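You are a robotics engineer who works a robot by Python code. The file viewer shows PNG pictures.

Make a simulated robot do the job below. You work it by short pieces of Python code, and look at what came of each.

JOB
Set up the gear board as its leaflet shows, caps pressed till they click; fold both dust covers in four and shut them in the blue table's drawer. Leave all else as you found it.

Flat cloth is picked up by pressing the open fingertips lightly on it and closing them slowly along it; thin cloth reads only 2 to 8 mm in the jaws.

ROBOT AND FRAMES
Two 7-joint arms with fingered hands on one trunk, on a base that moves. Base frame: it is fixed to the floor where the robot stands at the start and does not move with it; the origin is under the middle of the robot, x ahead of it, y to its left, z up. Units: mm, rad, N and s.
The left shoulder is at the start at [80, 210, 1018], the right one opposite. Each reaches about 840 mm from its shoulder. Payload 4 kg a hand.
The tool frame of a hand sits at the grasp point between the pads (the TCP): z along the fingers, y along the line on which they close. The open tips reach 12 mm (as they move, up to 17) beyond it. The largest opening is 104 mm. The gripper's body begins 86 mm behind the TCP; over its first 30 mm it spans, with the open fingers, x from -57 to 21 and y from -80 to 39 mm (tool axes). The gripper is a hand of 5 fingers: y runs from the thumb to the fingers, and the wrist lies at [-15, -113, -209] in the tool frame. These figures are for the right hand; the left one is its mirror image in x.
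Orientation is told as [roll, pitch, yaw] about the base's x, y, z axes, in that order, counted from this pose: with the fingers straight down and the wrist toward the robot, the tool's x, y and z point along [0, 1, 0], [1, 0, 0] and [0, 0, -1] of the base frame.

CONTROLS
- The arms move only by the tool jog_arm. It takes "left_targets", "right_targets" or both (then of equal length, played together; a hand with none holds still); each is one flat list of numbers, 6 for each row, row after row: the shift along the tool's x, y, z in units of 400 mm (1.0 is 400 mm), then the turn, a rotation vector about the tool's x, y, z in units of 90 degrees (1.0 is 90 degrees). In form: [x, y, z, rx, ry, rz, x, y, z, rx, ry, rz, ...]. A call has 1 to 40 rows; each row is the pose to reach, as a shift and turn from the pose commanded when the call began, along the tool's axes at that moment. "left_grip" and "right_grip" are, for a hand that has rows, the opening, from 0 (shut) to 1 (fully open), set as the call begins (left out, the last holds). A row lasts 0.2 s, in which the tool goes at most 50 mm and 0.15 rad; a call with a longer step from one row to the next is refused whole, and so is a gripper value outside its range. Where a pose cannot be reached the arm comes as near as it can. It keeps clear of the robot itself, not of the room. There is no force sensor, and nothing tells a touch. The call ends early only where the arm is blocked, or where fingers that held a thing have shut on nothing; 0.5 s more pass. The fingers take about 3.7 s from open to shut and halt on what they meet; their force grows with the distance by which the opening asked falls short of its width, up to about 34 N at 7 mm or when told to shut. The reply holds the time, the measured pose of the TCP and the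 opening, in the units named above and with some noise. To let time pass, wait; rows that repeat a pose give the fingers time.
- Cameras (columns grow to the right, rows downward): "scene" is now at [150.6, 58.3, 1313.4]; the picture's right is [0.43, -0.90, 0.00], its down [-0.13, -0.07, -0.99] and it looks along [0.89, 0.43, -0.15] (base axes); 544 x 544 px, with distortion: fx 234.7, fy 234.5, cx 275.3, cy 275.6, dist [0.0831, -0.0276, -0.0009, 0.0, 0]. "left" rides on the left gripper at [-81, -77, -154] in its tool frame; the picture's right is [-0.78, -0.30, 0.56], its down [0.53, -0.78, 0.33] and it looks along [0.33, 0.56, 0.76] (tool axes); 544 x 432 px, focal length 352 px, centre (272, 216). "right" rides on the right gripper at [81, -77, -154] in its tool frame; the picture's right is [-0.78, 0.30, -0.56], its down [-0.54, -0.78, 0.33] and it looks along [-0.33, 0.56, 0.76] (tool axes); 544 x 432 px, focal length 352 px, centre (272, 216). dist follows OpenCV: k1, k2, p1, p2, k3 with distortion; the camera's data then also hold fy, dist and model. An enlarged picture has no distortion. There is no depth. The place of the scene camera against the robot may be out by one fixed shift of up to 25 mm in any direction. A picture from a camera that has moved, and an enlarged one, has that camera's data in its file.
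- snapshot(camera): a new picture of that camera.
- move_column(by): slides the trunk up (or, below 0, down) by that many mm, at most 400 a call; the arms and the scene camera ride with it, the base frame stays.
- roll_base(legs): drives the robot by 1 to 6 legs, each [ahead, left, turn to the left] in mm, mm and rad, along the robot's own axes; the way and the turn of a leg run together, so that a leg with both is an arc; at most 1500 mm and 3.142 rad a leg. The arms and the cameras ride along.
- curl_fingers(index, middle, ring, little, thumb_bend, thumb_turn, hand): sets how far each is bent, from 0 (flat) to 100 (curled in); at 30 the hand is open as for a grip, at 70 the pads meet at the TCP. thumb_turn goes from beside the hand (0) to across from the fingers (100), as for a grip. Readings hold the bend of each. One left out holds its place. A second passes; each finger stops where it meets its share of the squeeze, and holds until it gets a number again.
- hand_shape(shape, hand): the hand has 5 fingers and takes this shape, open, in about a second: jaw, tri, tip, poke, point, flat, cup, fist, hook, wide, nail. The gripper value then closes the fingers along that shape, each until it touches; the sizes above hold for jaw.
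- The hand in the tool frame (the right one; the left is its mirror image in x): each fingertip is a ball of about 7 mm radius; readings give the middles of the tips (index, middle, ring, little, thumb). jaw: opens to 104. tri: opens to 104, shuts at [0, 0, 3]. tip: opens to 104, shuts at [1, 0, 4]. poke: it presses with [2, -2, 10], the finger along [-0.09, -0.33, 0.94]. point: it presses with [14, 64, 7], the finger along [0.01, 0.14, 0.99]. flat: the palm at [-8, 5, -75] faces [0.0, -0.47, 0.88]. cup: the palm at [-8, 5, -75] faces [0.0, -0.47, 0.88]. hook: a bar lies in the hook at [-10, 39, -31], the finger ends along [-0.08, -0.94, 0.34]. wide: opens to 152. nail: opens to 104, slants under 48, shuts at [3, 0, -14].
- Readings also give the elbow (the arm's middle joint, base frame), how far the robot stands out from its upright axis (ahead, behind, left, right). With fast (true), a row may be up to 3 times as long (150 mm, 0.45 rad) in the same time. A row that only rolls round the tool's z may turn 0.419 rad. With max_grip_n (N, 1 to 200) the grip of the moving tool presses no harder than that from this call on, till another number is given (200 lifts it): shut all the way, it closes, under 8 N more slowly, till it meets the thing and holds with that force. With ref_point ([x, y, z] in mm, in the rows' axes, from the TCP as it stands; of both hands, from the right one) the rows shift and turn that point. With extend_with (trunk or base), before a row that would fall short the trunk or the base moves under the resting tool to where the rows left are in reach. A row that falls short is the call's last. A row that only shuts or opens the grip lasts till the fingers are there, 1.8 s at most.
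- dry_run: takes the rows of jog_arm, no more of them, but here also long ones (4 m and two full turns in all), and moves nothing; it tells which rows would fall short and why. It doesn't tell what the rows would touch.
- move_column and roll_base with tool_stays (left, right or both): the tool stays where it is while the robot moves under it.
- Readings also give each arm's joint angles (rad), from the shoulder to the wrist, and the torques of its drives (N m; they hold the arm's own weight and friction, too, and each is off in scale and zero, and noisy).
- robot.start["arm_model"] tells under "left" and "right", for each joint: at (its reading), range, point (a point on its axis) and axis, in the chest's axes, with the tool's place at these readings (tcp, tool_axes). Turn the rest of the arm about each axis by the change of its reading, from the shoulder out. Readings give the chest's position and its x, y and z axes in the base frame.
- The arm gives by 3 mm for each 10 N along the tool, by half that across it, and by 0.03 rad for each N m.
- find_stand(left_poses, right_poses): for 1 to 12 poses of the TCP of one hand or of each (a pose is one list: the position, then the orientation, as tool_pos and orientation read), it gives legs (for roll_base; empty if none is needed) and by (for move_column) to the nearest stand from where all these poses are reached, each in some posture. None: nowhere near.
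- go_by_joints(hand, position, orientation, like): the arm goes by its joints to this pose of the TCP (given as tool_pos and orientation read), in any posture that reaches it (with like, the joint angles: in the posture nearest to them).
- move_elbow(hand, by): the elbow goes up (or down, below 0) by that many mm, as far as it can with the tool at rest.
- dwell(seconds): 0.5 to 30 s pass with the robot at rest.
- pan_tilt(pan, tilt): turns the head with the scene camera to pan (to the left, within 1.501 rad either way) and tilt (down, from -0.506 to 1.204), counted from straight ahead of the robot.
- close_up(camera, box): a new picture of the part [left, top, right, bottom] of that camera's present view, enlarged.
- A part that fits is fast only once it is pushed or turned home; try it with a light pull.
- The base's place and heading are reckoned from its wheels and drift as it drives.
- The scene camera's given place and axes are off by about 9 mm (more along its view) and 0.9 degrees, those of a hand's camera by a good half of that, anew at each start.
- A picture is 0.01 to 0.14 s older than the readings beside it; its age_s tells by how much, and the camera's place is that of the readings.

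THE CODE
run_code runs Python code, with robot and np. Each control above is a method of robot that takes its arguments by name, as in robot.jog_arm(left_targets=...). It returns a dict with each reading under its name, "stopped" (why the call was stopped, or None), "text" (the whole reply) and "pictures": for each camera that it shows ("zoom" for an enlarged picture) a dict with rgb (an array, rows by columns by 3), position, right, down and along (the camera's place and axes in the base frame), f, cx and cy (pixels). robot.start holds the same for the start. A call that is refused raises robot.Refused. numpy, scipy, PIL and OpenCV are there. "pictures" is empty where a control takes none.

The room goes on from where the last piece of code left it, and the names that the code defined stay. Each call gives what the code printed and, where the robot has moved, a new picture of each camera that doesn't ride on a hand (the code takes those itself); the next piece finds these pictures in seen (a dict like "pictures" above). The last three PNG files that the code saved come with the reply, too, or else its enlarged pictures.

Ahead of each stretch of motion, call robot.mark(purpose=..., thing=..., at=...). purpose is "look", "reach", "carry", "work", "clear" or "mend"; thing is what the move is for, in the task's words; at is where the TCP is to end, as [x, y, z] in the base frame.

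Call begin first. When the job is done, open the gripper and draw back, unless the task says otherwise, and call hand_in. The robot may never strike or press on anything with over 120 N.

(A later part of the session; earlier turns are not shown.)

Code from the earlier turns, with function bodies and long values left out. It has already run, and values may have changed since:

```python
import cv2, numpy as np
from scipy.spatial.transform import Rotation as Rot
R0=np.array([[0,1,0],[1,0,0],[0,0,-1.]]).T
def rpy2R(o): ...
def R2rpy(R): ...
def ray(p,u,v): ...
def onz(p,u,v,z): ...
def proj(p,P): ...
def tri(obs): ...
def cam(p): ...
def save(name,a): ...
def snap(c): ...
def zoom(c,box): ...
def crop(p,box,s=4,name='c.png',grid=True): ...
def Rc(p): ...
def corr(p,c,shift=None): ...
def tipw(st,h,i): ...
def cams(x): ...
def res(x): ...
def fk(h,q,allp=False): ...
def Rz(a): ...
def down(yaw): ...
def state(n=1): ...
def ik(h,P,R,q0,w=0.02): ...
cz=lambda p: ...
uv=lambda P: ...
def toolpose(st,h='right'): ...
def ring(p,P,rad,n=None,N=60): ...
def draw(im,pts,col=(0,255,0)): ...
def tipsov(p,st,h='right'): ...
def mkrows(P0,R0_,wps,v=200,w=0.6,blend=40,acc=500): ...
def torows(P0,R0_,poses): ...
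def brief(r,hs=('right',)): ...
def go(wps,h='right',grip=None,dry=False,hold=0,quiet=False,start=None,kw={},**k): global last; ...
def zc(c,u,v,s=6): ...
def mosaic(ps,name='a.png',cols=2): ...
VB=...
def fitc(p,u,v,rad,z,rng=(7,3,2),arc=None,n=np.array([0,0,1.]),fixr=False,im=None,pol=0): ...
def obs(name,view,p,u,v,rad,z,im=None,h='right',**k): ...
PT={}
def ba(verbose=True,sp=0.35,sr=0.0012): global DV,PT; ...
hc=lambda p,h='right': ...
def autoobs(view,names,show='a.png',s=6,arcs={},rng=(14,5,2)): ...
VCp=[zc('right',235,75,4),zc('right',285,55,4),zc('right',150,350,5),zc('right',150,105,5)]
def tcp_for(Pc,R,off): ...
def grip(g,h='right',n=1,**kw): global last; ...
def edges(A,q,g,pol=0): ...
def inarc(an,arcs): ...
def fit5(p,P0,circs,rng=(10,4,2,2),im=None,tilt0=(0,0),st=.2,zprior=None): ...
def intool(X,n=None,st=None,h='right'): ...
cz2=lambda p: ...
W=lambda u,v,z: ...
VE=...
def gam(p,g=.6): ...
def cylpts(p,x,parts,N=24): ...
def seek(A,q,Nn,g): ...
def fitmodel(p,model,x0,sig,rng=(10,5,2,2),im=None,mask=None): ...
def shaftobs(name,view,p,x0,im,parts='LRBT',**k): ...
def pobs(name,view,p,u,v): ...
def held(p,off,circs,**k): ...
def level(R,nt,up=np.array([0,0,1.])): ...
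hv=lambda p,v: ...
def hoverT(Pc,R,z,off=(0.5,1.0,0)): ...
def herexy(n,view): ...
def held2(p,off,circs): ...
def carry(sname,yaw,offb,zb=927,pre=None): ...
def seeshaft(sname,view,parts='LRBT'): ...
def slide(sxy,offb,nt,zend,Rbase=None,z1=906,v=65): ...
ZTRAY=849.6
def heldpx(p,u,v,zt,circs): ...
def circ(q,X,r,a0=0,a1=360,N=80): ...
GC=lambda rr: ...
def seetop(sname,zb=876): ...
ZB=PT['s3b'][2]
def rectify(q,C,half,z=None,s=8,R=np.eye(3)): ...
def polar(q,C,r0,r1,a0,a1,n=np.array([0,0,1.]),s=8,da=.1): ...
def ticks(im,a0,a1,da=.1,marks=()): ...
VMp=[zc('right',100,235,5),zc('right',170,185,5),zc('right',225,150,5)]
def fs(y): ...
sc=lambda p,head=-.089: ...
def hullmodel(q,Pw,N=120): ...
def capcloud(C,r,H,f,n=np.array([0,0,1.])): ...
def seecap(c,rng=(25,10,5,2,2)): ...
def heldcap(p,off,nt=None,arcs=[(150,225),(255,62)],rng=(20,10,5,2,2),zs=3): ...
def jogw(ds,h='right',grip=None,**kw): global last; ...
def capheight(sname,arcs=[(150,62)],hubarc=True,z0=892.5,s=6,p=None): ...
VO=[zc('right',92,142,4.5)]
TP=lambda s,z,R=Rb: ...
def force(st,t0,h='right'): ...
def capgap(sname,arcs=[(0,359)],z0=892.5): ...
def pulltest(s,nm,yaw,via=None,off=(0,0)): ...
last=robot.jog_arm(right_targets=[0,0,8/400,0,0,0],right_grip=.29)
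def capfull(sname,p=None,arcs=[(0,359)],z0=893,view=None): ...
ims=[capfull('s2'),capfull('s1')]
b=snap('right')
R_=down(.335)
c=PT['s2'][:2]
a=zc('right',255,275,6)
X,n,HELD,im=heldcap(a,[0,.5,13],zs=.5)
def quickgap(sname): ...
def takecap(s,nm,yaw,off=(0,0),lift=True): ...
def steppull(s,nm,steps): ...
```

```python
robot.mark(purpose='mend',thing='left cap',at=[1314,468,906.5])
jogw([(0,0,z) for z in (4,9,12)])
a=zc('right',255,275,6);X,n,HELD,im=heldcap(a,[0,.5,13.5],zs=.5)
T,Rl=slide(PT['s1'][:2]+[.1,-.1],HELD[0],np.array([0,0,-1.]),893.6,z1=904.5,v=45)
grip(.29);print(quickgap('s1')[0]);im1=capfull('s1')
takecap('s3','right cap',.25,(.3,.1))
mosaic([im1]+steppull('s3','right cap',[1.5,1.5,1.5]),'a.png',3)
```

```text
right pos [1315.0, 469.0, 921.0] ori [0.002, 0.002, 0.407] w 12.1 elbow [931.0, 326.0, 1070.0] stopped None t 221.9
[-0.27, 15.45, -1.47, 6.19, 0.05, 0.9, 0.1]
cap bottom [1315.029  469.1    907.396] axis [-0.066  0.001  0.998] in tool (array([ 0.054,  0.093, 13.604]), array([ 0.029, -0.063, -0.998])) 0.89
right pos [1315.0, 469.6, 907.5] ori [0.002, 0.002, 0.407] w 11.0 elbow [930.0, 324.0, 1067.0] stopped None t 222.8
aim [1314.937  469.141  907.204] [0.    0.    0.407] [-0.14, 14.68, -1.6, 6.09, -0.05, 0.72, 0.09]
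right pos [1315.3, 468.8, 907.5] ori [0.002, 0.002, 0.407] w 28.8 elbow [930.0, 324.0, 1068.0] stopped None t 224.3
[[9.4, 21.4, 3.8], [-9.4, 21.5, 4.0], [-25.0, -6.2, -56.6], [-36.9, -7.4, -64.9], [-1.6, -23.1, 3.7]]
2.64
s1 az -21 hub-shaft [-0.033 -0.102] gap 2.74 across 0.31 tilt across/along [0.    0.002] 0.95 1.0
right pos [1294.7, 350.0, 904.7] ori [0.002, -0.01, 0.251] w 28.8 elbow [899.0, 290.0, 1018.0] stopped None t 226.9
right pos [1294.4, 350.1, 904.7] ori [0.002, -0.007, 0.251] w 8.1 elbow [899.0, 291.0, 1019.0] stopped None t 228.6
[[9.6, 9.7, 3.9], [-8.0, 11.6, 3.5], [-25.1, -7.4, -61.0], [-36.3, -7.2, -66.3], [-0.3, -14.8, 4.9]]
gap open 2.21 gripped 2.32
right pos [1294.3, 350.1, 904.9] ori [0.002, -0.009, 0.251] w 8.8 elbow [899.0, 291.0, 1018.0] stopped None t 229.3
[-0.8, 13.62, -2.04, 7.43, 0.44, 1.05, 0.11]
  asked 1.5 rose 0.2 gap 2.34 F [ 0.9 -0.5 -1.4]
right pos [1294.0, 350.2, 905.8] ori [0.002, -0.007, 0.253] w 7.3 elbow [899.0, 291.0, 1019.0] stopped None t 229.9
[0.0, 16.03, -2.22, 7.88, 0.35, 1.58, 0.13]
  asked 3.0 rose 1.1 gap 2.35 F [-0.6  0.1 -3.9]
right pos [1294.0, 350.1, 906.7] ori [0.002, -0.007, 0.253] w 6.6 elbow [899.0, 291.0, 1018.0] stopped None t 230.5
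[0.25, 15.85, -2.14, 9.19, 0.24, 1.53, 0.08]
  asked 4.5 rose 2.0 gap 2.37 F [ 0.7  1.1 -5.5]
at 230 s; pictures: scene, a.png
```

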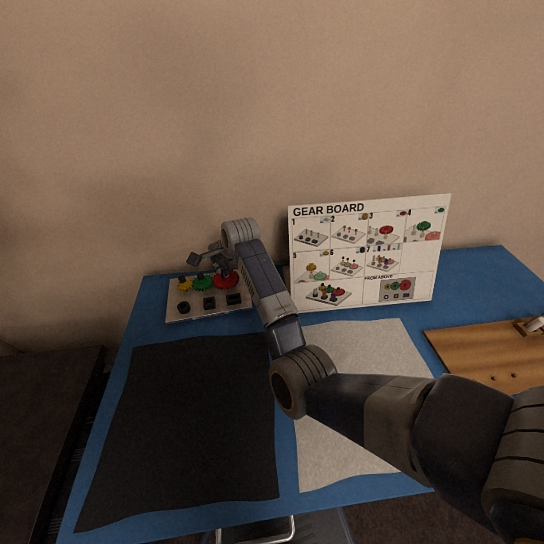

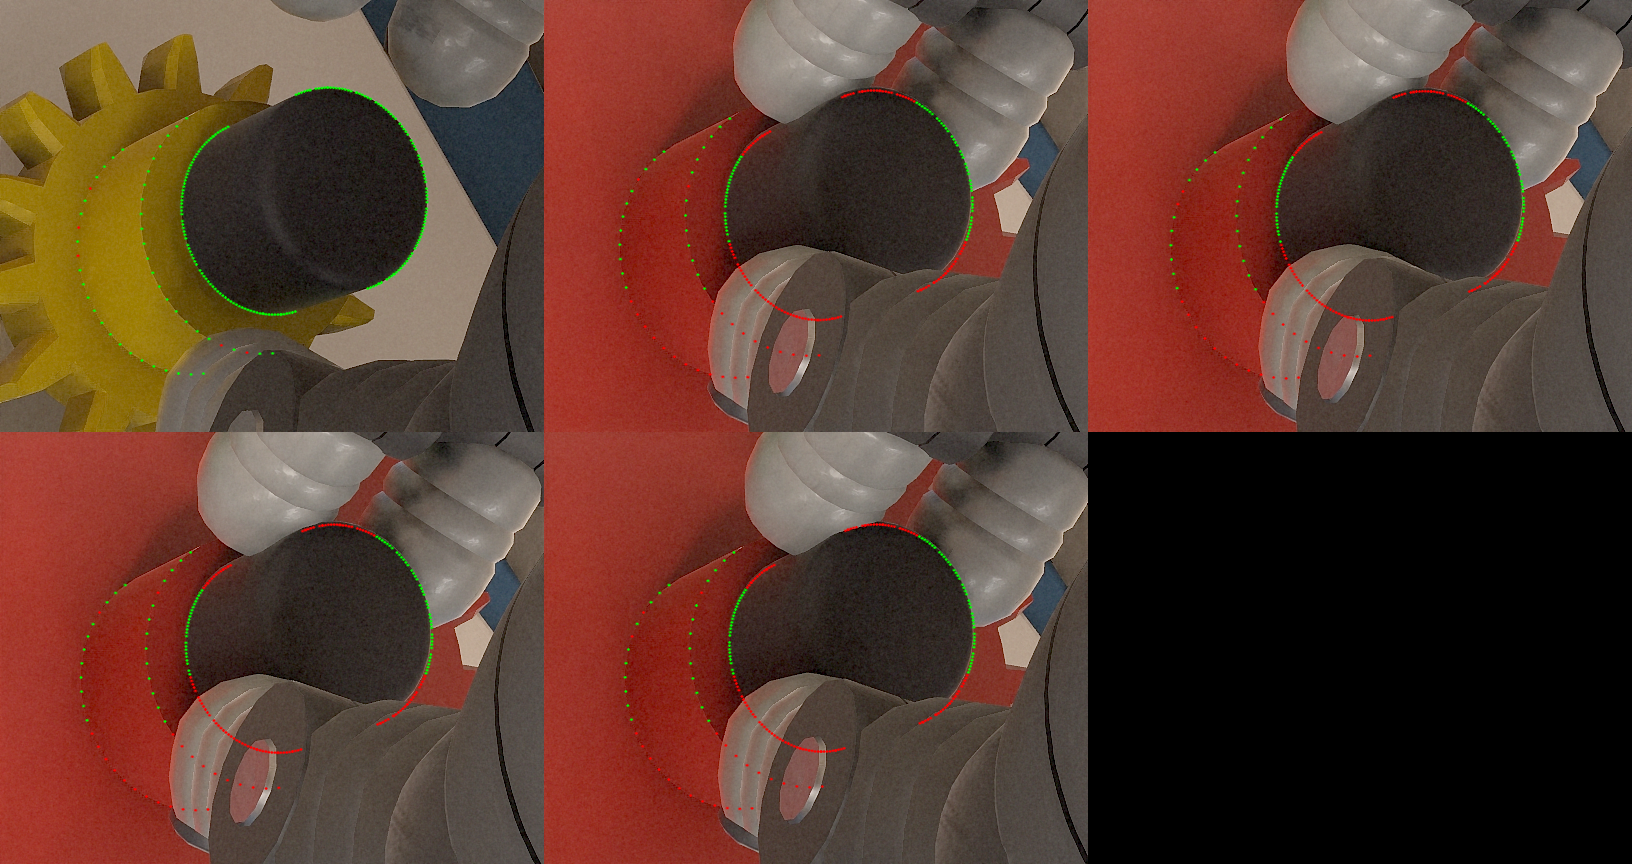

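```python
robot.mark(purpose='clear',thing='right cap',at=[1294,350,933])
last=robot.jog_arm(right_targets=[0,0,2.5/400,0,0,0],right_grip=.29);brief(last)
if last['right_width']<24: grip(.29)
print('right gap',quickgap('s3')[0])
R_=down(.335);c=PT['s2'][:2];P,R=toolpose(last)
robot.mark(purpose='mend',thing='middle cap',at=list(hoverT(c,R_,906)))
go([(np.r_[P[:2],933],R),(hoverT(c,R_,933,(.3,.8,0)),R_),(hoverT(c,R_,907.5,(.3,.8,0)),R_)],v=100,blend=8,acc=300)
print('open',quickgap('s2')[0])
grip(0,max_grip_n=20);g,im=quickgap('s2');print('gripped',g);ims=[im];t0=last['right_joint torques']
rad=np.array([np.cos(.335),np.sin(.335),0])
for d in (4,4,4):
    v=np.array([0,0,-d])-.22*d*rad;jogw([v/2,v]);g,im=quickgap('s2');ims.append(im);print('  gap',g,'F',force(last,t0)[0].round(1),last['right_fingertips'][0],last['right_fingertips'][4])
mosaic(ims,'a.png')
```

```text
right pos [1294.3, 350.5, 906.2] ori [0.002, -0.009, 0.251] w 27.1 elbow [899.0, 291.0, 1019.0] stopped None t 231.8
right gap 2.24
right pos [1306.3, 417.7, 907.8] ori [-0.003, 0.003, 0.332] w 27.1 elbow [915.0, 313.0, 1044.0] stopped None t 234.5
open 3.06
right pos [1305.4, 417.9, 907.5] ori [-0.003, 0.005, 0.333] w 10.3 elbow [915.0, 313.0, 1044.0] stopped None t 236.0
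[[7.8, 10.7, 3.9], [-9.8, 11.9, 2.7], [-26.0, -6.9, -60.8], [-35.8, -7.7, -65.9], [0.2, -12.7, 3.3]]
gripped 4.52
right pos [1305.4, 417.5, 906.1] ori [-0.002, 0.002, 0.332] w 10.6 elbow [914.0, 313.0, 1042.0] stopped None t 236.8
[0.36, 12.01, -1.5, 5.08, -0.18, 0.48, 0.01]
  gap 4.19 F [2.1 0.6 3.6] [7.8, 10.7, 3.9] [0.2, -12.7, 3.3]
right pos [1305.5, 417.6, 904.8] ori [-0.002, -0.002, 0.332] w 10.8 elbow [913.0, 312.0, 1042.0] stopped None t 237.5
[0.64, 9.92, -1.2, 3.3, -0.31, 0.1, 0.02]
  gap 3.62 F [1.7 0.7 7.5] [7.8, 10.7, 3.9] [0.2, -12.7, 3.3]
right pos [1305.2, 417.8, 903.5] ori [-0.002, -0.007, 0.332] w 11.0 elbow [912.0, 312.0, 1040.0] stopped None t 238.1
[0.44, 7.05, -1.08, 2.49, -0.43, -0.53, -0.06]
  gap 2.67 F [ 3.1  1.1 10.6] [7.8, 10.7, 3.9] [0.2, -12.7, 3.3]
at 238 s; pictures: scene, a.png
```

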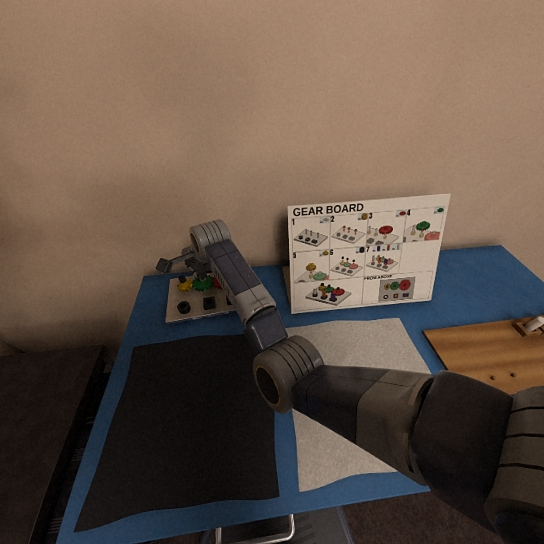

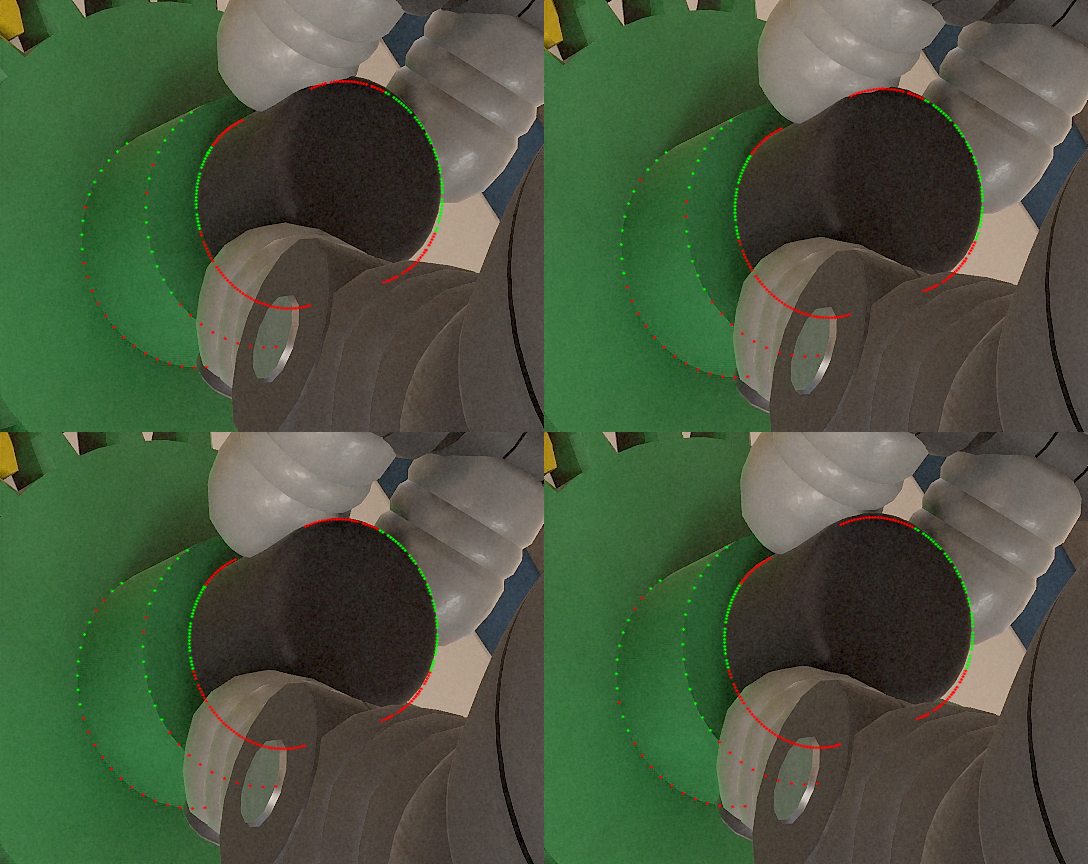

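```python
v=np.array([0,0,-4])-.25*4*rad;jogw([v/2,v]);g,im=quickgap('s2');ims=[im];print('  gap',g,'F',force(last,t0)[0].round(1))
back=np.array([0,0,13.])+3.6*rad
jogw([back*k for k in (.3,.65,1)],grip=0,max_grip_n=6);g,im=quickgap('s2');ims.append(im);print('  eased gap',g,'F',force(last,t0)[0].round(1))
ims+=steppull('s2','middle cap',[2,2])[1:]
mosaic(ims,'a.png')
```

```text
right pos [1305.3, 417.7, 903.0] ori [-0.002, -0.012, 0.33] w 11.2 elbow [912.0, 311.0, 1040.0] stopped None t 238.6
[0.46, 4.55, -0.78, 0.07, -0.54, -0.88, -0.06]
  gap 2.43 F [ 1.8  0.5 16. ]
right pos [1305.5, 417.7, 905.0] ori [-0.004, 0.003, 0.332] w 11.0 elbow [914.0, 312.0, 1042.0] stopped None t 239.7
[0.29, 13.5, -1.67, 6.67, -0.15, 0.94, 0.05]
  eased gap 2.37 F [1.4 0.5 1. ]
right pos [1305.6, 417.7, 905.6] ori [-0.002, 0.005, 0.332] w 11.2 elbow [915.0, 312.0, 1043.0] stopped None t 240.1
[0.62, 15.07, -1.85, 6.86, -0.09, 1.16, 0.07]
  asked 2 rose 0.6 gap 2.39 F [-0.3  0.  -1.8]
right pos [1305.7, 417.7, 906.3] ori [-0.002, 0.007, 0.332] w 11.0 elbow [915.0, 312.0, 1043.0] stopped None t 240.4
[0.51, 17.1, -2.04, 8.73, -0.04, 1.51, 0.07]
  asked 4 rose 1.3 gap 2.41 F [ 0.2  0.3 -5.8]
at 240 s; pictures: scene, a.png
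```

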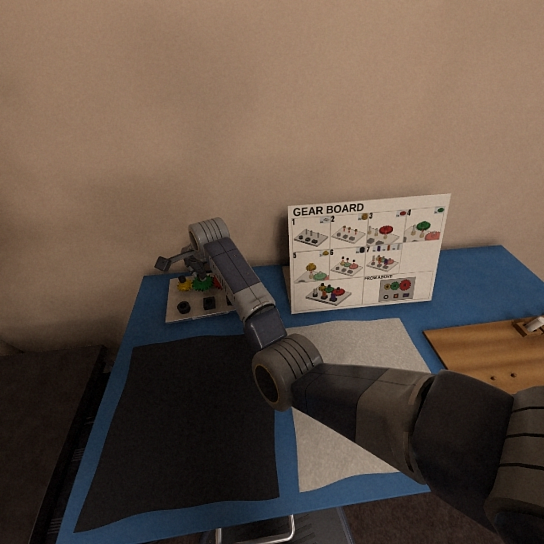

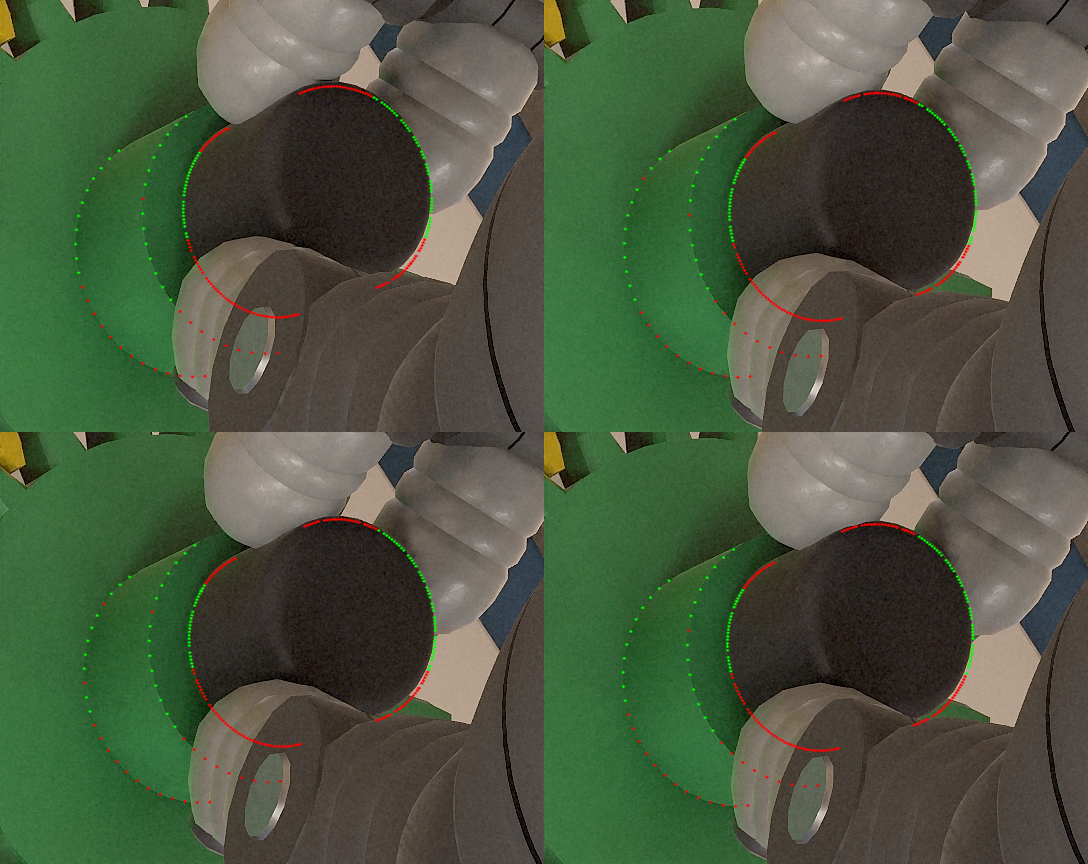

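```python
robot.mark(purpose='clear',thing='middle cap',at=[1306,418,933])
last=robot.jog_arm(right_targets=[0,0,2.5/400,0,0,0],right_grip=.29);brief(last)
if last['right_width']<24: grip(.29)
print('middle gap',quickgap('s2')[0])
R_=down(.41);c=PT['s1'][:2];P,R=toolpose(last)
robot.mark(purpose='mend',thing='left cap',at=list(hoverT(c,R_,906)))
go([(np.r_[P[:2],933],R),(hoverT(c,R_,933,(.3,1.1,0)),R_),(hoverT(c,R_,907.5,(.3,1.1,0)),R_)],v=100,blend=8,acc=300)
print('open',quickgap('s1')[0])
grip(0,max_grip_n=20);g,im=quickgap('s1');print('gripped',g);ims=[im];t0=last['right_joint torques']
rad=np.array([np.cos(.41),np.sin(.41),0])
robot.mark(purpose='work',thing='left cap',at=list(hoverT(c,R_,903)))
v=np.array([0,0,-17])-.21*17*rad;jogw([v*k/8 for k in range(1,9)]);g,im=quickgap('s1');ims.append(im);print('  gap',g,'F',force(last,t0)[0].round(1))
back=np.array([0,0,14.])+3.5*rad
jogw([back*k for k in (.3,.65,1)],grip=0,max_grip_n=6);g,im=quickgap('s1');ims.append(im);print('  eased gap',g,'F',force(last,t0)[0].round(1))
ims+=steppull('s1','left cap',[4.2])[1:]
mosaic(ims,'a.png')
```

```text
right pos [1306.0, 417.3, 907.7] ori [-0.003, 0.002, 0.332] w 14.5 elbow [914.0, 312.0, 1043.0] stopped None t 241.1
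right pos [1305.9, 417.8, 906.9] ori [-0.003, 0.003, 0.332] w 27.9 elbow [915.0, 312.0, 1043.0] stopped None t 241.8
[[8.5, 21.8, 4.7], [-7.8, 22.3, 3.6], [-25.3, -7.2, -56.6], [-36.3, -8.3, -62.8], [-0.2, -22.7, 3.7]]
middle gap 2.36
right pos [1313.9, 468.4, 907.0] ori [0.0, 0.0, 0.414] w 27.9 elbow [928.0, 325.0, 1066.0] stopped None t 243.7
open 2.58
right pos [1313.7, 468.2, 907.3] ori [0.0, 0.0, 0.414] w 8.1 elbow [928.0, 325.0, 1066.0] stopped None t 245.2
[[8.6, 10.4, 4.1], [-10.3, 12.4, 3.8], [-25.3, -7.7, -60.0], [-35.7, -8.2, -66.1], [1.2, -12.1, 2.4]]
gripped 5.1
right pos [1313.6, 468.4, 901.7] ori [-0.002, -0.019, 0.412] w 8.1 elbow [926.0, 324.0, 1062.0] stopped None t 247.2
[0.01, 5.88, -0.91, -0.18, -0.3, -0.93, -0.07]
  gap 1.81 F [ 1.2  0.1 14.7]
right pos [1314.1, 468.6, 903.5] ori [0.0, 0.0, 0.414] w 9.2 elbow [928.0, 325.0, 1065.0] stopped None t 248.2
[-0.44, 14.92, -1.5, 7.03, 0.2, 0.9, 0.07]
  eased gap 1.99 F [ 1.  -0.4 -0.2]
right pos [1314.0, 468.5, 904.7] ori [0.0, 0.004, 0.414] w 9.0 elbow [928.0, 325.0, 1065.0] stopped None t 248.8
[0.47, 19.6, -1.68, 9.33, 0.38, 1.68, 0.1]
  asked 4.2 rose 1.2 gap 2.09 F [-0.4  0.5 -6.7]
at 249 s; pictures: scene, a.png
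```

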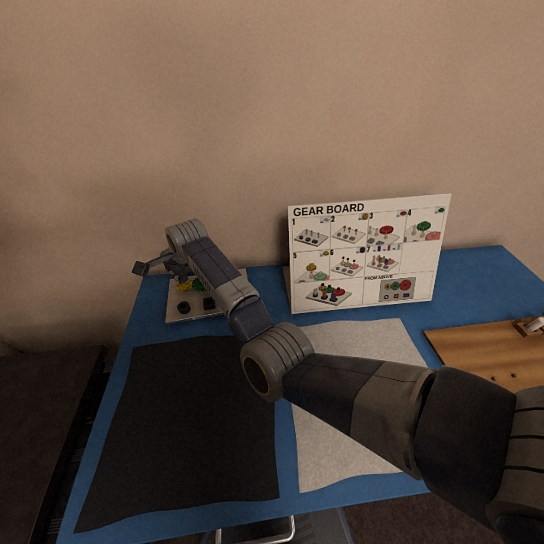

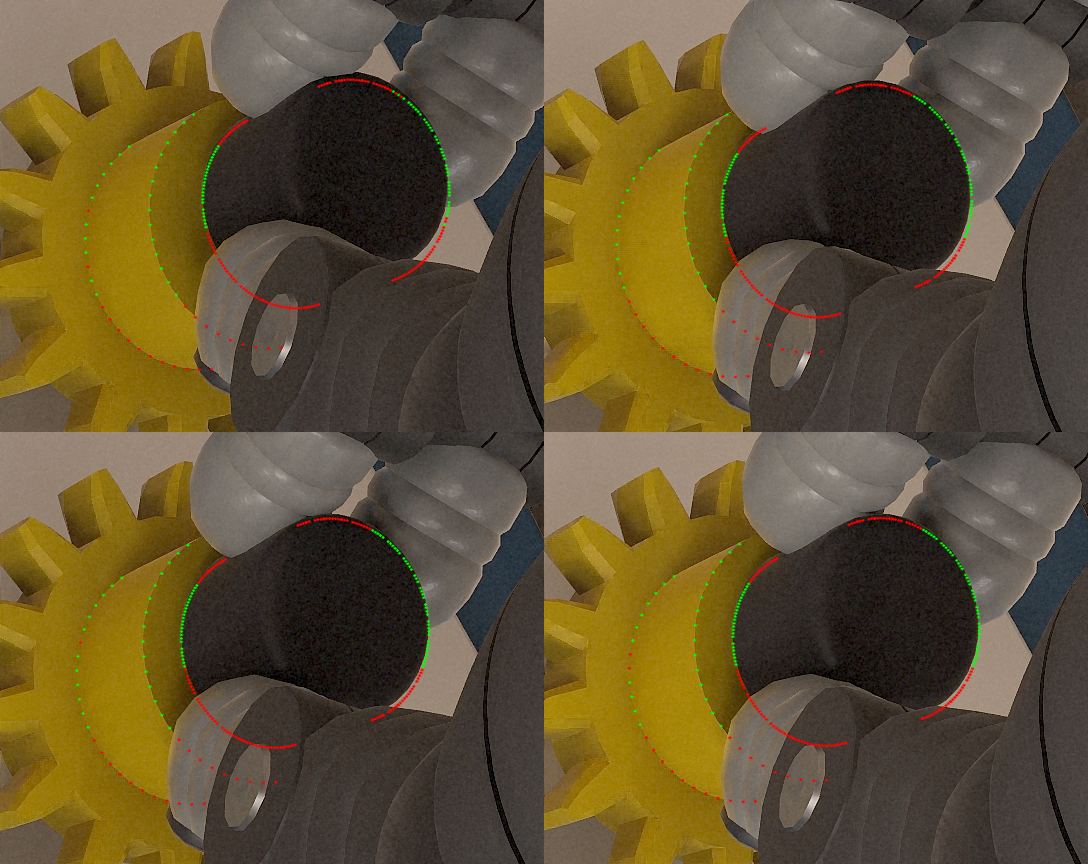

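```python
robot.mark(purpose='clear',thing='left cap',at=[1314,468,940])
last=robot.jog_arm(right_targets=[0,0,1.5/400,0,0,0,0,0,2.5/400,0,0,0]+[0,0,2.5/400,0,0,0]*2,right_grip=.29);brief(last)
print('left gap',quickgap('s1')[0])
ZK=ZB+18
for n,p,pts in [('k2',VE[4],[(297,129),(374,216),(290,275),(225,202)]),('k3',VE[5],[(258,109),(379,240),(330,288),(206,155)])]:
    Q=np.array([onz(hv(p,'E'),u+.5,v+.5,ZK) for u,v in pts]);print(n,Q.mean(0),np.linalg.norm(Q-np.roll(Q,1,0),axis=1))
for k in ('k2BL','k2BR','k2FL','k3BL','k3BR','k3FLb','k3FRb','k2FLb','k2FRb'):print(k,PT[k])
f=fitc(hv(VE[3],'E'),272,200,8.7,ZK,rng=(8,4,2));print(f)
def boxcloud(C,a,b,H,ch,yaw,n=np.array([0,0,1.])):
    """C: centre of the top face"""
    M=level(np.eye(3),n).T@Rz(yaw);pts=[]
    for z,d in ((0,ch),(-ch,0),(-H+ch,0),(-H,ch)):
        pts+=[(sx*(a/2-d),sy*(b/2-d),z) for sx,sy in ((1,1),(1,-1),(-1,-1),(-1,1))]
    return np.array(C)+np.array(pts)@M.T
mosaic([gam(VB[3]),gam(VCp[0]),gam(VCp[1]),gam(VO[0])],'a.png')
```

```text
right pos [1314.7, 468.5, 906.5] ori [0.0, -0.002, 0.414] w 28.8 elbow [929.0, 325.0, 1066.0] stopped None t 250.1
left gap 1.98
k2 [1228.89   414.588  872.557] [17.749 17.492 17.38  14.143]
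k3 [1217.315  346.893  872.557] [12.164 28.66  12.205 28.415]
k2BL [1246.663  428.332  872.433    3.001]
k2BR [1241.43   397.958  872.434    3.001]
k2FL [1216.179  433.472  872.44     3.001]
k3BL [1233.372  365.281  872.448    3.001]
k3BR [1226.307  324.035  872.443    3.001]
k3FLb [1207.868  369.693  854.523    3.062]
k3FRb [1200.754  328.39   854.565    3.062]
k2FLb [1216.177  433.589  854.565    3.062]
k2FRb [1211.092  403.116  854.537    3.062]
{'uv': array([273.865, 193.907]), 'k': np.float64(0.03015834523497817), 'P': array([1240.61 ,  484.666,  872.557]), 'r': np.float64(9.383759304774024), 'ok': 0.88}
at 250 s; pictures: scene, a.png
```

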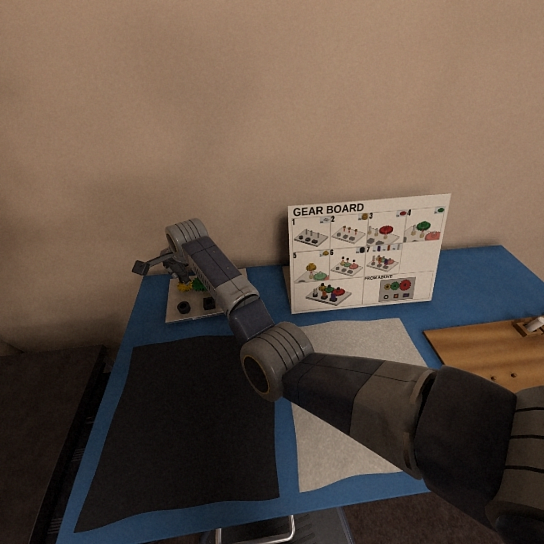

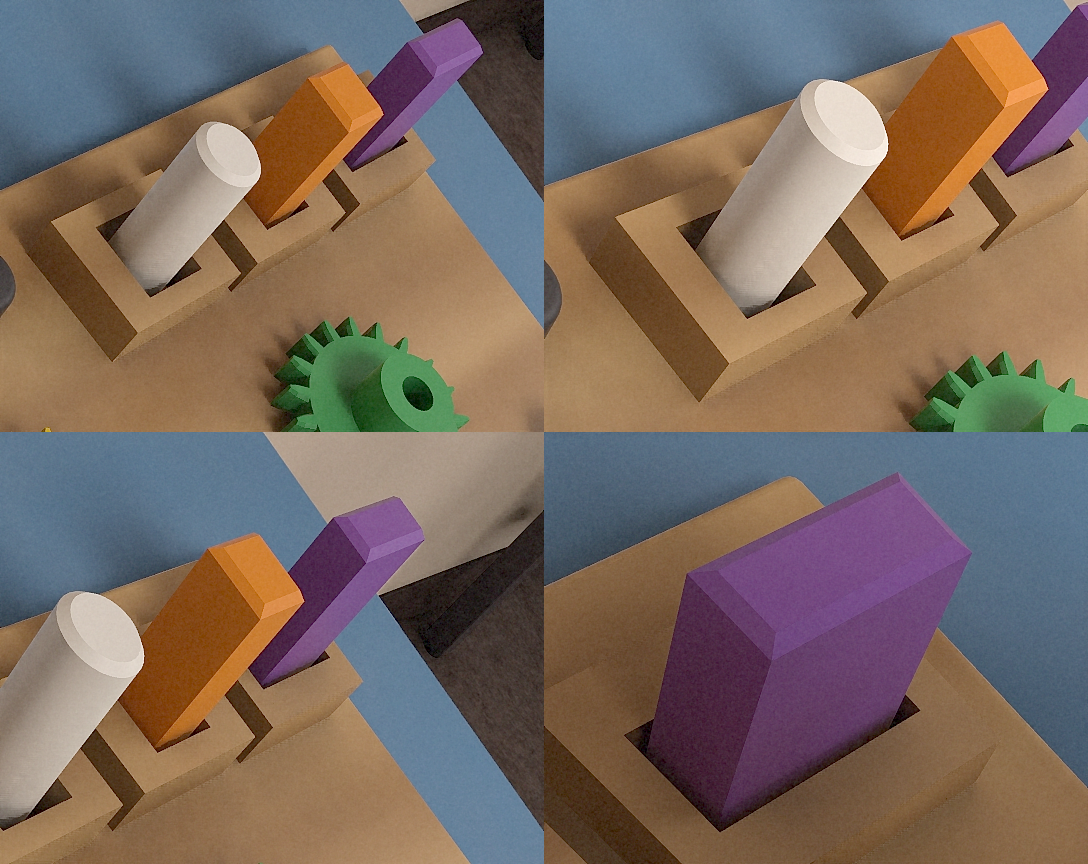

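```python
def T3(A,B,pa,pb): 
    out=[tri([(hc(A),a[0]+.5,a[1]+.5),(hc(B),b[0]+.5,b[1]+.5)]) for a,b in zip(pa,pb)];print([o[1][0] for o in out]);return np.array([o[0] for o in out])
PEG={}
for nm,Q in (('purple',T3(VO[0],VMp[2],[(228,228),(143,141),(427,120)],[(305,221),(247,150),(424,137)])),('orange',T3(VMp[1],VCp[0],[(342,233),(241,118),(437,165)],[(460,108),(408,35),(503,88)]))):
    e1=Q[1]-Q[0];e2=Q[2]-Q[0];print(nm,Q,np.linalg.norm(e1),np.linalg.norm(e2),np.degrees(np.arctan2(e1[1],e1[0])),np.degrees(np.arctan2(e2[1],e2[0]))+90,(Q[1]+Q[2])/2);PEG[nm]=(Q[1]+Q[2])/2
f1=fitc(hc(VMp[0]),317,145,8.5,903,rng=(8,4,2));f2=fitc(hc(VCp[0]),300,122,8.5,903,rng=(8,4,2));print(f1,f2)
PEG['white']=tri([(hc(VMp[0]),*f1['uv']),(hc(VCp[0]),*f2['uv'])])[0];print(PEG)
def rolled(yaw,roll): return Rz(yaw)@Rot.from_euler('x',roll).as_matrix()@R0
for roll in (0,-.15,-.25,-.35):
    for nm in ('purple','orange'):
        R_=rolled(-.2,roll);wr=PEG[nm]+R_@[-15,-113,-209];print(nm,roll,wr,np.linalg.norm(wr-[713,206,1240]))
```

```text
[0.05, 0.03, 0.02]
[0.19, 0.22, 0.3]
purple [[ 822.095 -435.092  902.391]
 [ 833.61  -437.354  902.842]
 [ 815.789 -462.333  902.294]] 11.744501381744103 27.9615333516219 -11.115974800273452 -13.033821963081465 [ 824.7   -449.843  902.568]
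orange [[ 830.347 -389.341  902.41 ]
 [ 846.943 -392.276  903.272]
 [ 826.726 -404.824  903.201]] 16.875980839221654 15.920383125939882 -10.030296939639584 -13.160927217611558 [ 836.834 -398.55   903.236]
{'uv': array([320.342, 143.673]), 'k': np.float64(0.04814749990081772), 'P': array([ 848.351, -348.028,  903.   ]), 'r': np.float64(9.016685049047275), 'ok': 0.94} {'uv': array([301.28, 122.42]), 'k': np.float64(0.032384082016905846), 'P': array([ 848.703, -348.064,  903.   ]), 'r': np.float64(9.040627331926759), 'ok': 0.81}
{'purple': array([ 824.7  , -449.843,  902.568]), 'orange': array([ 836.834, -398.55 ,  903.236]), 'white': array([ 848.518, -347.974,  903.081])}
purple 0 [ 710.972 -442.095 1111.568] 660.7009115364049
orange 0 [ 723.107 -390.801 1112.236] 610.4078152075853
purple -0.15 [ 717.21  -411.32  1111.463] 630.5736558234923
orange -0.15 [ 729.345 -360.026 1112.131] 580.5200421018766
purple -0.25 [ 721.337 -390.961 1108.782] 611.2693170825917
orange -0.25 [ 733.472 -339.668 1109.45 ] 561.4407066879154
purple -0.35 [ 725.39  -370.966 1104.041] 592.8985775364552
orange -0.35 [ 737.525 -319.673 1104.709] 543.3575523870253
at 250 s; pictures: none, as the robot has not moved
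```

```python
Rg=down(-1.0)
robot.mark(purpose='reach',thing='white peg',at=list(hoverT(PEG['white'],Rg,897)))
P,R=toolpose(last)
MID5=[(W(890,330,955),down(0.1)),(W(720,275,955),down(-.35)),(W(560,250,958),down(-.7)),(W(380,235,962),down(-.95))]
go([(P+[0,0,45],R)]+MID5+[(hoverT(PEG['white'],Rg,960)+[0,15,0],Rg),(hoverT(PEG['white'],Rg,942),Rg)],v=240,w=.68,blend=25)
base=snap('right');p=zc('right',*proj(hc(base),PEG['white'])[0],6);im=gam(p)
f=fitc(hc(p),*proj(hc(p),PEG['white'])[0],9,903.1,rng=(10,5,2),im=im,fixr=True);print(f)
Z12=zc('scene',210,293,6);mosaic([im,gam(Z12)],'a.png')
```

```text
right pos [846.4, -346.5, 940.6] ori [0.002, 0.002, -1.0] w 28.8 elbow [856.0, 14.0, 1058.0] stopped None t 256.2
{'uv': array([270.949, 215.202]), 'k': np.float64(0.03909789841364613), 'P': array([ 848.737, -347.666,  903.1  ]), 'r': np.float64(9.000694253417544), 'ok': 0.96}
at 256 s; pictures: scene, a.png
```

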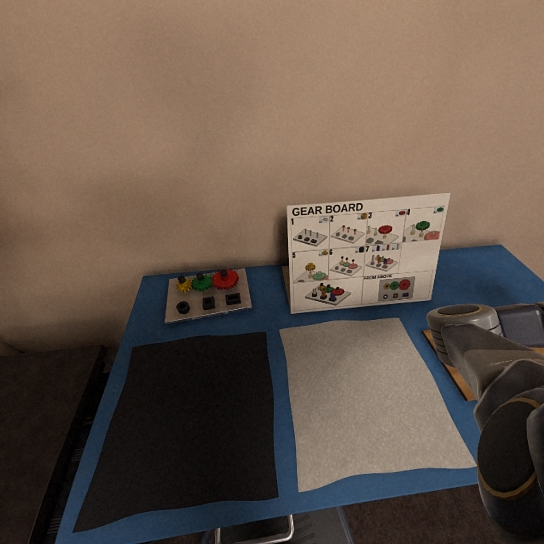

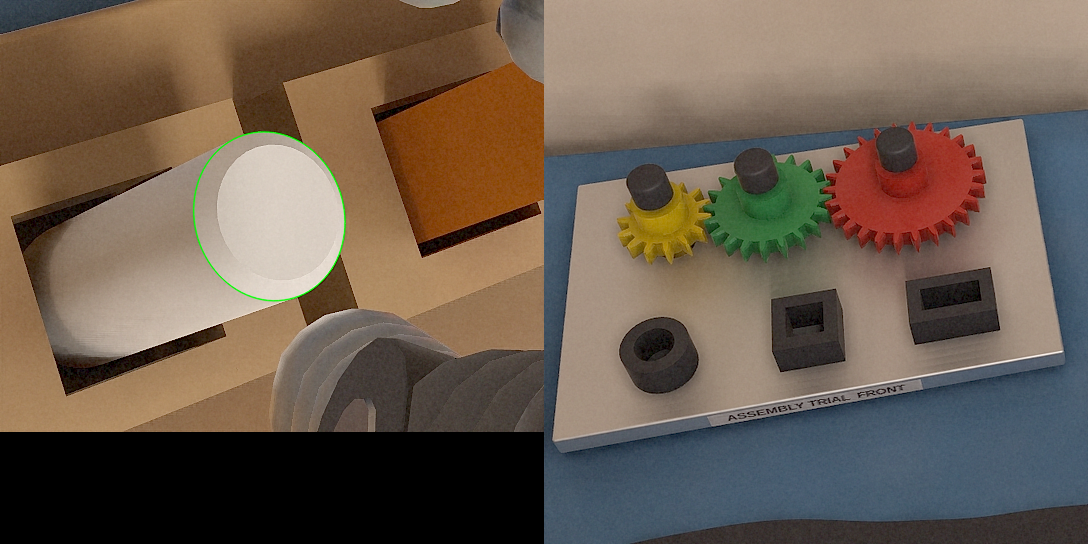

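```python
Pc=f['P']
go([(hoverT(Pc,Rg,920,(1.0,.9,0)),Rg),(hoverT(Pc,Rg,899,(1.0,.9,0)),Rg)],v=90,acc=300,blend=5)
assert abs(last['right_tool_pos'][2]-899)<1.8
grip(0,max_grip_n=6)
robot.mark(purpose='carry',thing='white peg',at=[1240,484,904])
P,R=toolpose(last);go([(P+[0,0,40],R)],v=120);print(last['right_fingertips'])
def pegcloud(C,n,r=9,H=55,ch=1.5):
    t=np.linspace(0,2*np.pi,180,endpoint=False);E=np.c_[np.cos(t),np.sin(t),0*t];M=level(np.eye(3),n).T
    return np.array(C)+np.concatenate([E*a+[0,0,b] for a,b in [(r-ch,0),(r,ch),(r,H-ch),(r-ch,H)]])@M.T
def heldpeg(p,off,nt=None,arcs=[(85,235),(275,40)],rng=(20,10,5,2,2),zs=1):
    P,R=toolpose(last);q=hc(p);im=gam(p);X0=P+R@np.array(off);n0=np.array([0,0,1.]) if nt is None else R@nt
    N=180;m=inarc(np.linspace(0,360,N,endpoint=False),arcs)
    nn=lambda x:np.r_[x[3],x[4],1]/np.sqrt(1+x[3]**2+x[4]**2)
    mod=lambda x:hullmodel(q,pegcloud(x[:3],nn(x)),N)
    x,ok=fitmodel(q,mod,np.r_[X0,n0[:2]],[20,20,.02,.2,.2],rng=rng[:3],mask=lambda q:m)
    x,ok=fitmodel(q,mod,x,[20,20,zs,.2,.2],im=im,rng=rng[2:],mask=lambda q:m)
    o=intool(x[:3],nn(x));print('peg bottom',x[:3],'axis',nn(x),'in tool',o,ok);return x[:3],nn(x),o,im
a=zc('right',240,280,5);X,n,HELD,im=heldpeg(a,[0,.5,P[2]-ZTRAY]);mosaic([gam(a),im],'a.png')
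```

```text
right pos [847.8, -348.0, 898.2] ori [0.002, 0.003, -1.0] w 28.8 elbow [849.0, 23.0, 1044.0] stopped None t 257.4
right pos [847.8, -347.9, 898.5] ori [0.002, 0.003, -1.0] w 11.4 elbow [849.0, 23.0, 1044.0] stopped None t 258.9
[[8.7, 10.5, 4.4], [-8.6, 11.2, 4.5], [-24.3, -7.5, -58.8], [-36.6, -7.9, -65.0], [0.3, -15.2, 3.3]]
right pos [847.7, -347.6, 938.3] ori [0.002, 0.003, -1.0] w 11.7 elbow [854.0, 14.0, 1056.0] stopped None t 259.9
[[8.8, 10.2, 4.1], [-8.6, 11.2, 4.5], [-24.8, -5.9, -62.3], [-37.1, -7.4, -67.9], [-1.3, -14.7, 2.8]]
peg bottom [ 844.67  -347.616  889.384] axis [0.046 0.012 0.999] in tool (array([-2.656, -1.477, 48.915]), array([ 0.047,  0.012, -0.999])) 0.8
at 260 s; pictures: scene, a.png
```

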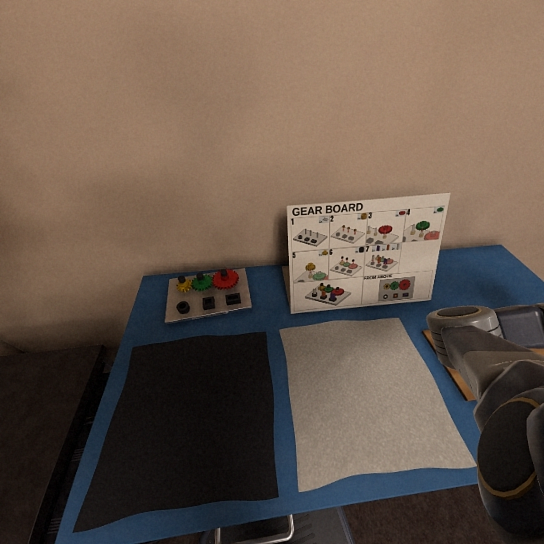

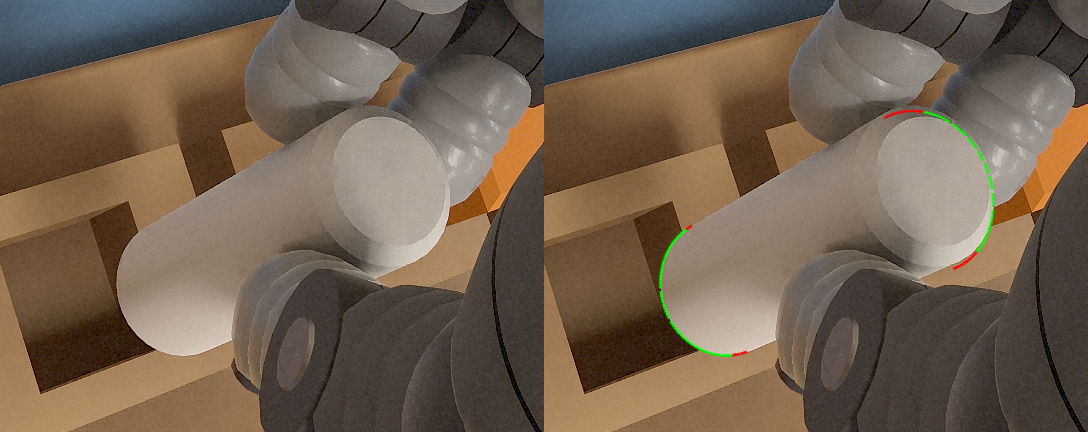

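```python
WC=[(7,0,None),(9,-2,[(130,260),(10,60)]),(9,-53,[(80,230)])]
top=HELD[0]+55*HELD[1]
X,n,HT,im0=held2(a,top+[0,.5,0],WC);print(HT[0]-55*HT[1])
K1=np.array([1240.6,484.6]);K2=np.array([1228.8,415.7]);K3=np.array([1217.1,346.85])
P,R=toolpose(last);Rb=level(down(.45),HT[1]);offb=HT[0]-55*HT[1];T=np.r_[K1,900]-Rb@offb
go([(P+[0,10,28],R)]+[(p+[0,0,8],r) for p,r in MID5[::-1]]+[(T+[-60,-35,15],Rb),(T,Rb)],v=240,w=.68,blend=35)
a=zc('right',240,280,5);X,n,HT,im=held2(a,HT[0],WC);print(X-55*n,n,HT[0]-55*HT[1],last['right_fingertips'])
base=snap('right');p=zc('right',*proj(hc(base),np.r_[K1,ZK])[0],5);im2=gam(p)
f=fitc(hc(p),*proj(hc(p),np.r_[K1,ZK])[0],15.94,ZK,rng=(12,5,2),im=im2,arc=(60,300),fixr=True);print(f)
mosaic([im0,im,im2],'a.png',3)
```

```text
held (array([ 1.399, -1.649, -9.276]), array([ 0.015, -0.002, -1.   ])) 0.69
[ 0.591 -1.553 45.718]
right pos [1242.8, 483.6, 942.2] ori [0.009, 0.005, 0.448] w 10.6 elbow [884.0, 338.0, 1029.0] stopped None t 265.6
held (array([ 1.73 , -2.529, -9.583]), array([ 0.025, -0.014, -1.   ])) 0.82
[1240.706  483.42   896.82 ] [-0.016  0.011  1.   ] [ 0.336 -1.738 45.394] [[8.8, 10.2, 4.1], [-8.6, 11.2, 4.5], [-24.9, -4.7, -64.8], [-36.6, -5.7, -70.2], [-0.5, -15.1, 2.5]]
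{'uv': array([273.332, 220.18 ]), 'k': np.float64(0.061922660756589774), 'P': array([1240.32 ,  484.322,  872.557]), 'r': np.float64(15.94016018067336), 'ok': 0.86}
at 266 s; pictures: scene, a.png
```

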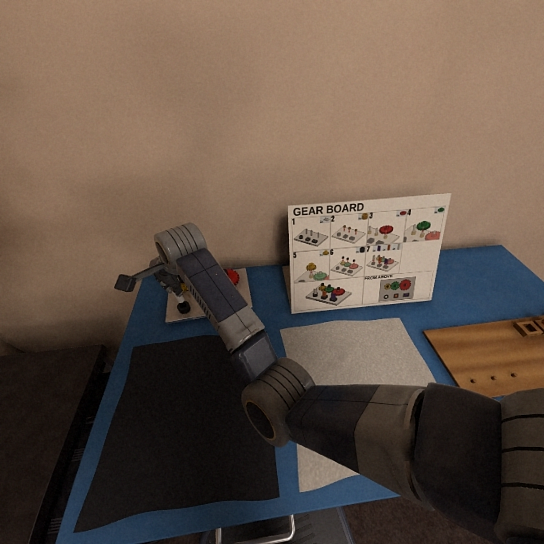

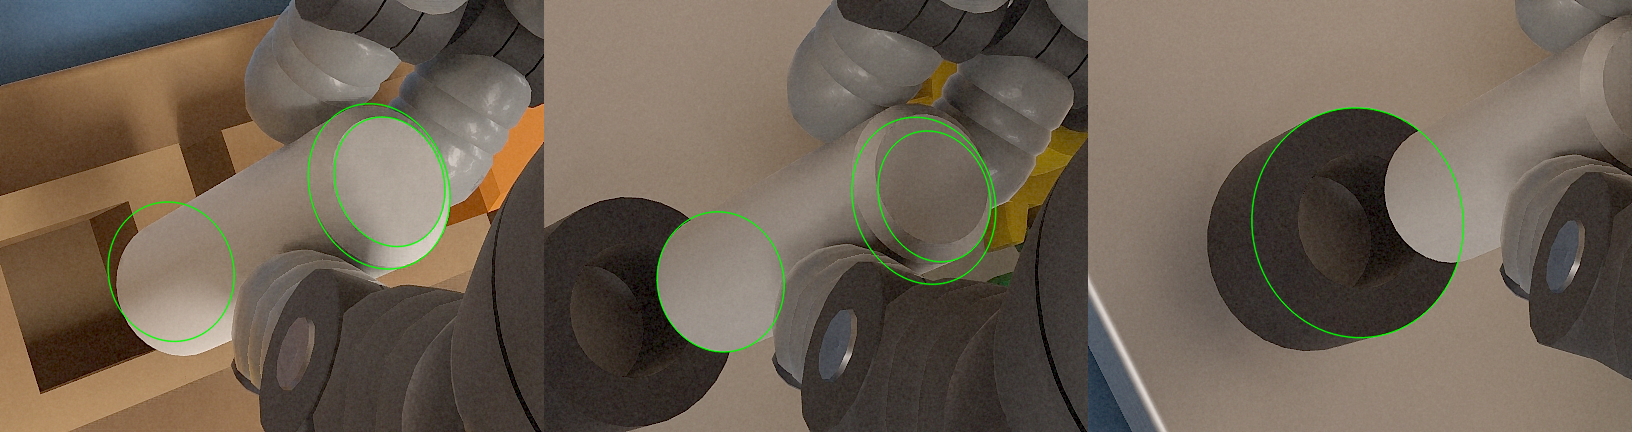

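```python
P,R=toolpose(last);im=gam(a)
ft=fitc(hc(a),390,178,7,P[2]+6.3,rng=(8,4,2),im=im);fb=fitc(hc(a),177,281,9,P[2]-46.9,rng=(8,4,2),im=im,arc=(70,240));print(ft,fb)
n=ft['P']-fb['P'];print(np.linalg.norm(n));n/=np.linalg.norm(n)
X,n,ok=fit5(hc(a),ft['P'],WC,rng=(3,2,2),tilt0=(-n[1],n[0]),im=im,zprior=.3);print(X,n,ok);HT=intool(X,n);print(HT,HT[0]-55*HT[1],X-55*n)
save('a.png',cv2.resize(im,None,fx=2,fy=2))
```

```text
{'uv': array([388.595, 178.602]), 'k': np.float64(0.037342724494480665), 'P': array([1243.068,  484.829,  948.5  ]), 'r': np.float64(7.19573162830027), 'ok': 0.88} {'uv': array([176.663, 281.602]), 'k': np.float64(0.03792475648131912), 'P': array([1242.231,  482.89 ,  895.3  ]), 'r': np.float64(9.027897027423599), 'ok': 1.0}
53.2418998989479
[1240.91   485.539  951.747] [0.005 0.041 0.999] 0.76
(array([ 2.653, -0.912, -9.519]), array([ 0.044,  0.017, -0.999])) [ 0.254 -1.869 45.42 ] [1240.624  483.289  896.794]
at 266 s; pictures: a.png
```

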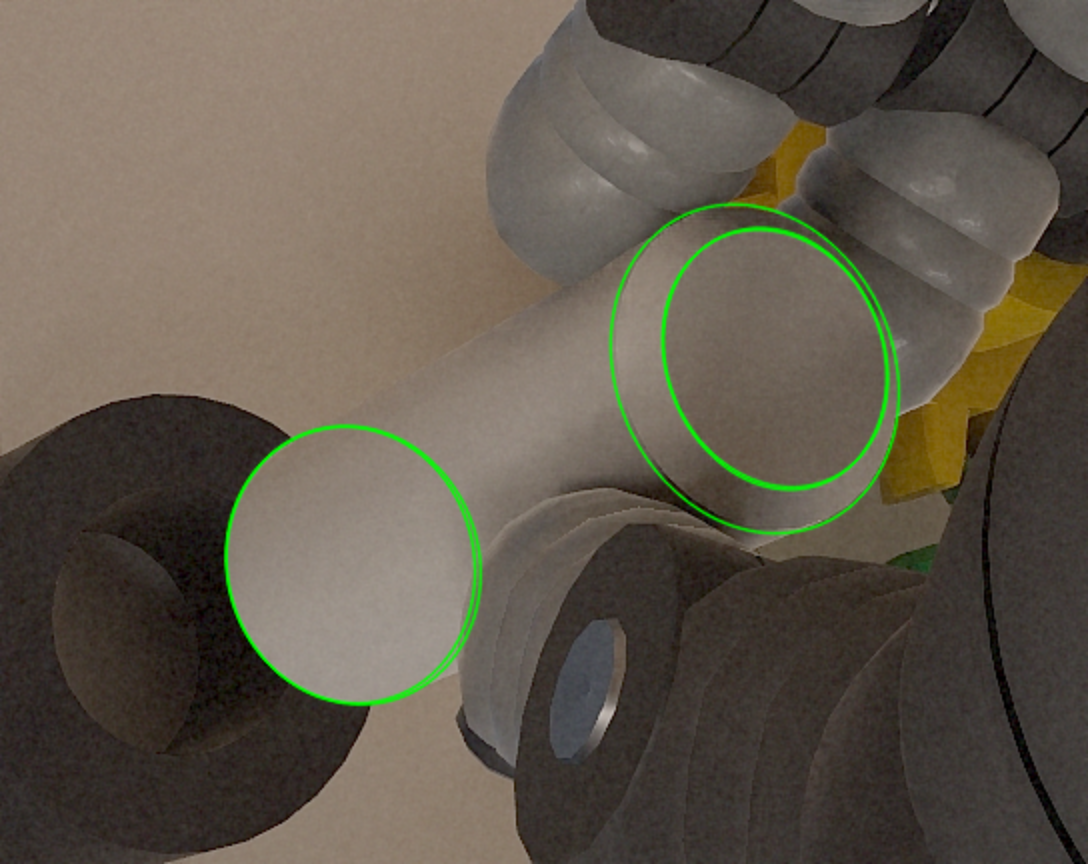

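```python
n=ft['P']-fb['P'];n/=np.linalg.norm(n);HELD=intool(fb['P']-1.8*n,n);print(HELD)
T,Rl=slide(f['P'][:2],HELD[0],HELD[1],ZB+.3,z1=879,v=40)
a=zc('right',235,285,4);save('a.png',gam(a));print(last['right_fingertips'])
```

```text
(array([-0.878, -0.631, 48.696]), array([ 0.035,  0.025, -0.999]))
right pos [1240.0, 483.3, 902.6] ori [0.037, -0.023, 0.449] w 10.6 elbow [867.0, 331.0, 1013.0] stopped None t 267.1
aim [1240.152  483.323  903.555] [ 0.035 -0.025  0.448] [-0.08, 12.35, -1.78, 6.37, 0.16, 0.8, 0.04]
[[8.8, 10.2, 4.1], [-8.6, 11.2, 4.5], [-24.9, -4.7, -64.8], [-36.6, -5.7, -70.2], [-0.5, -15.1, 2.5]]
at 267 s; pictures: scene, a.png
```

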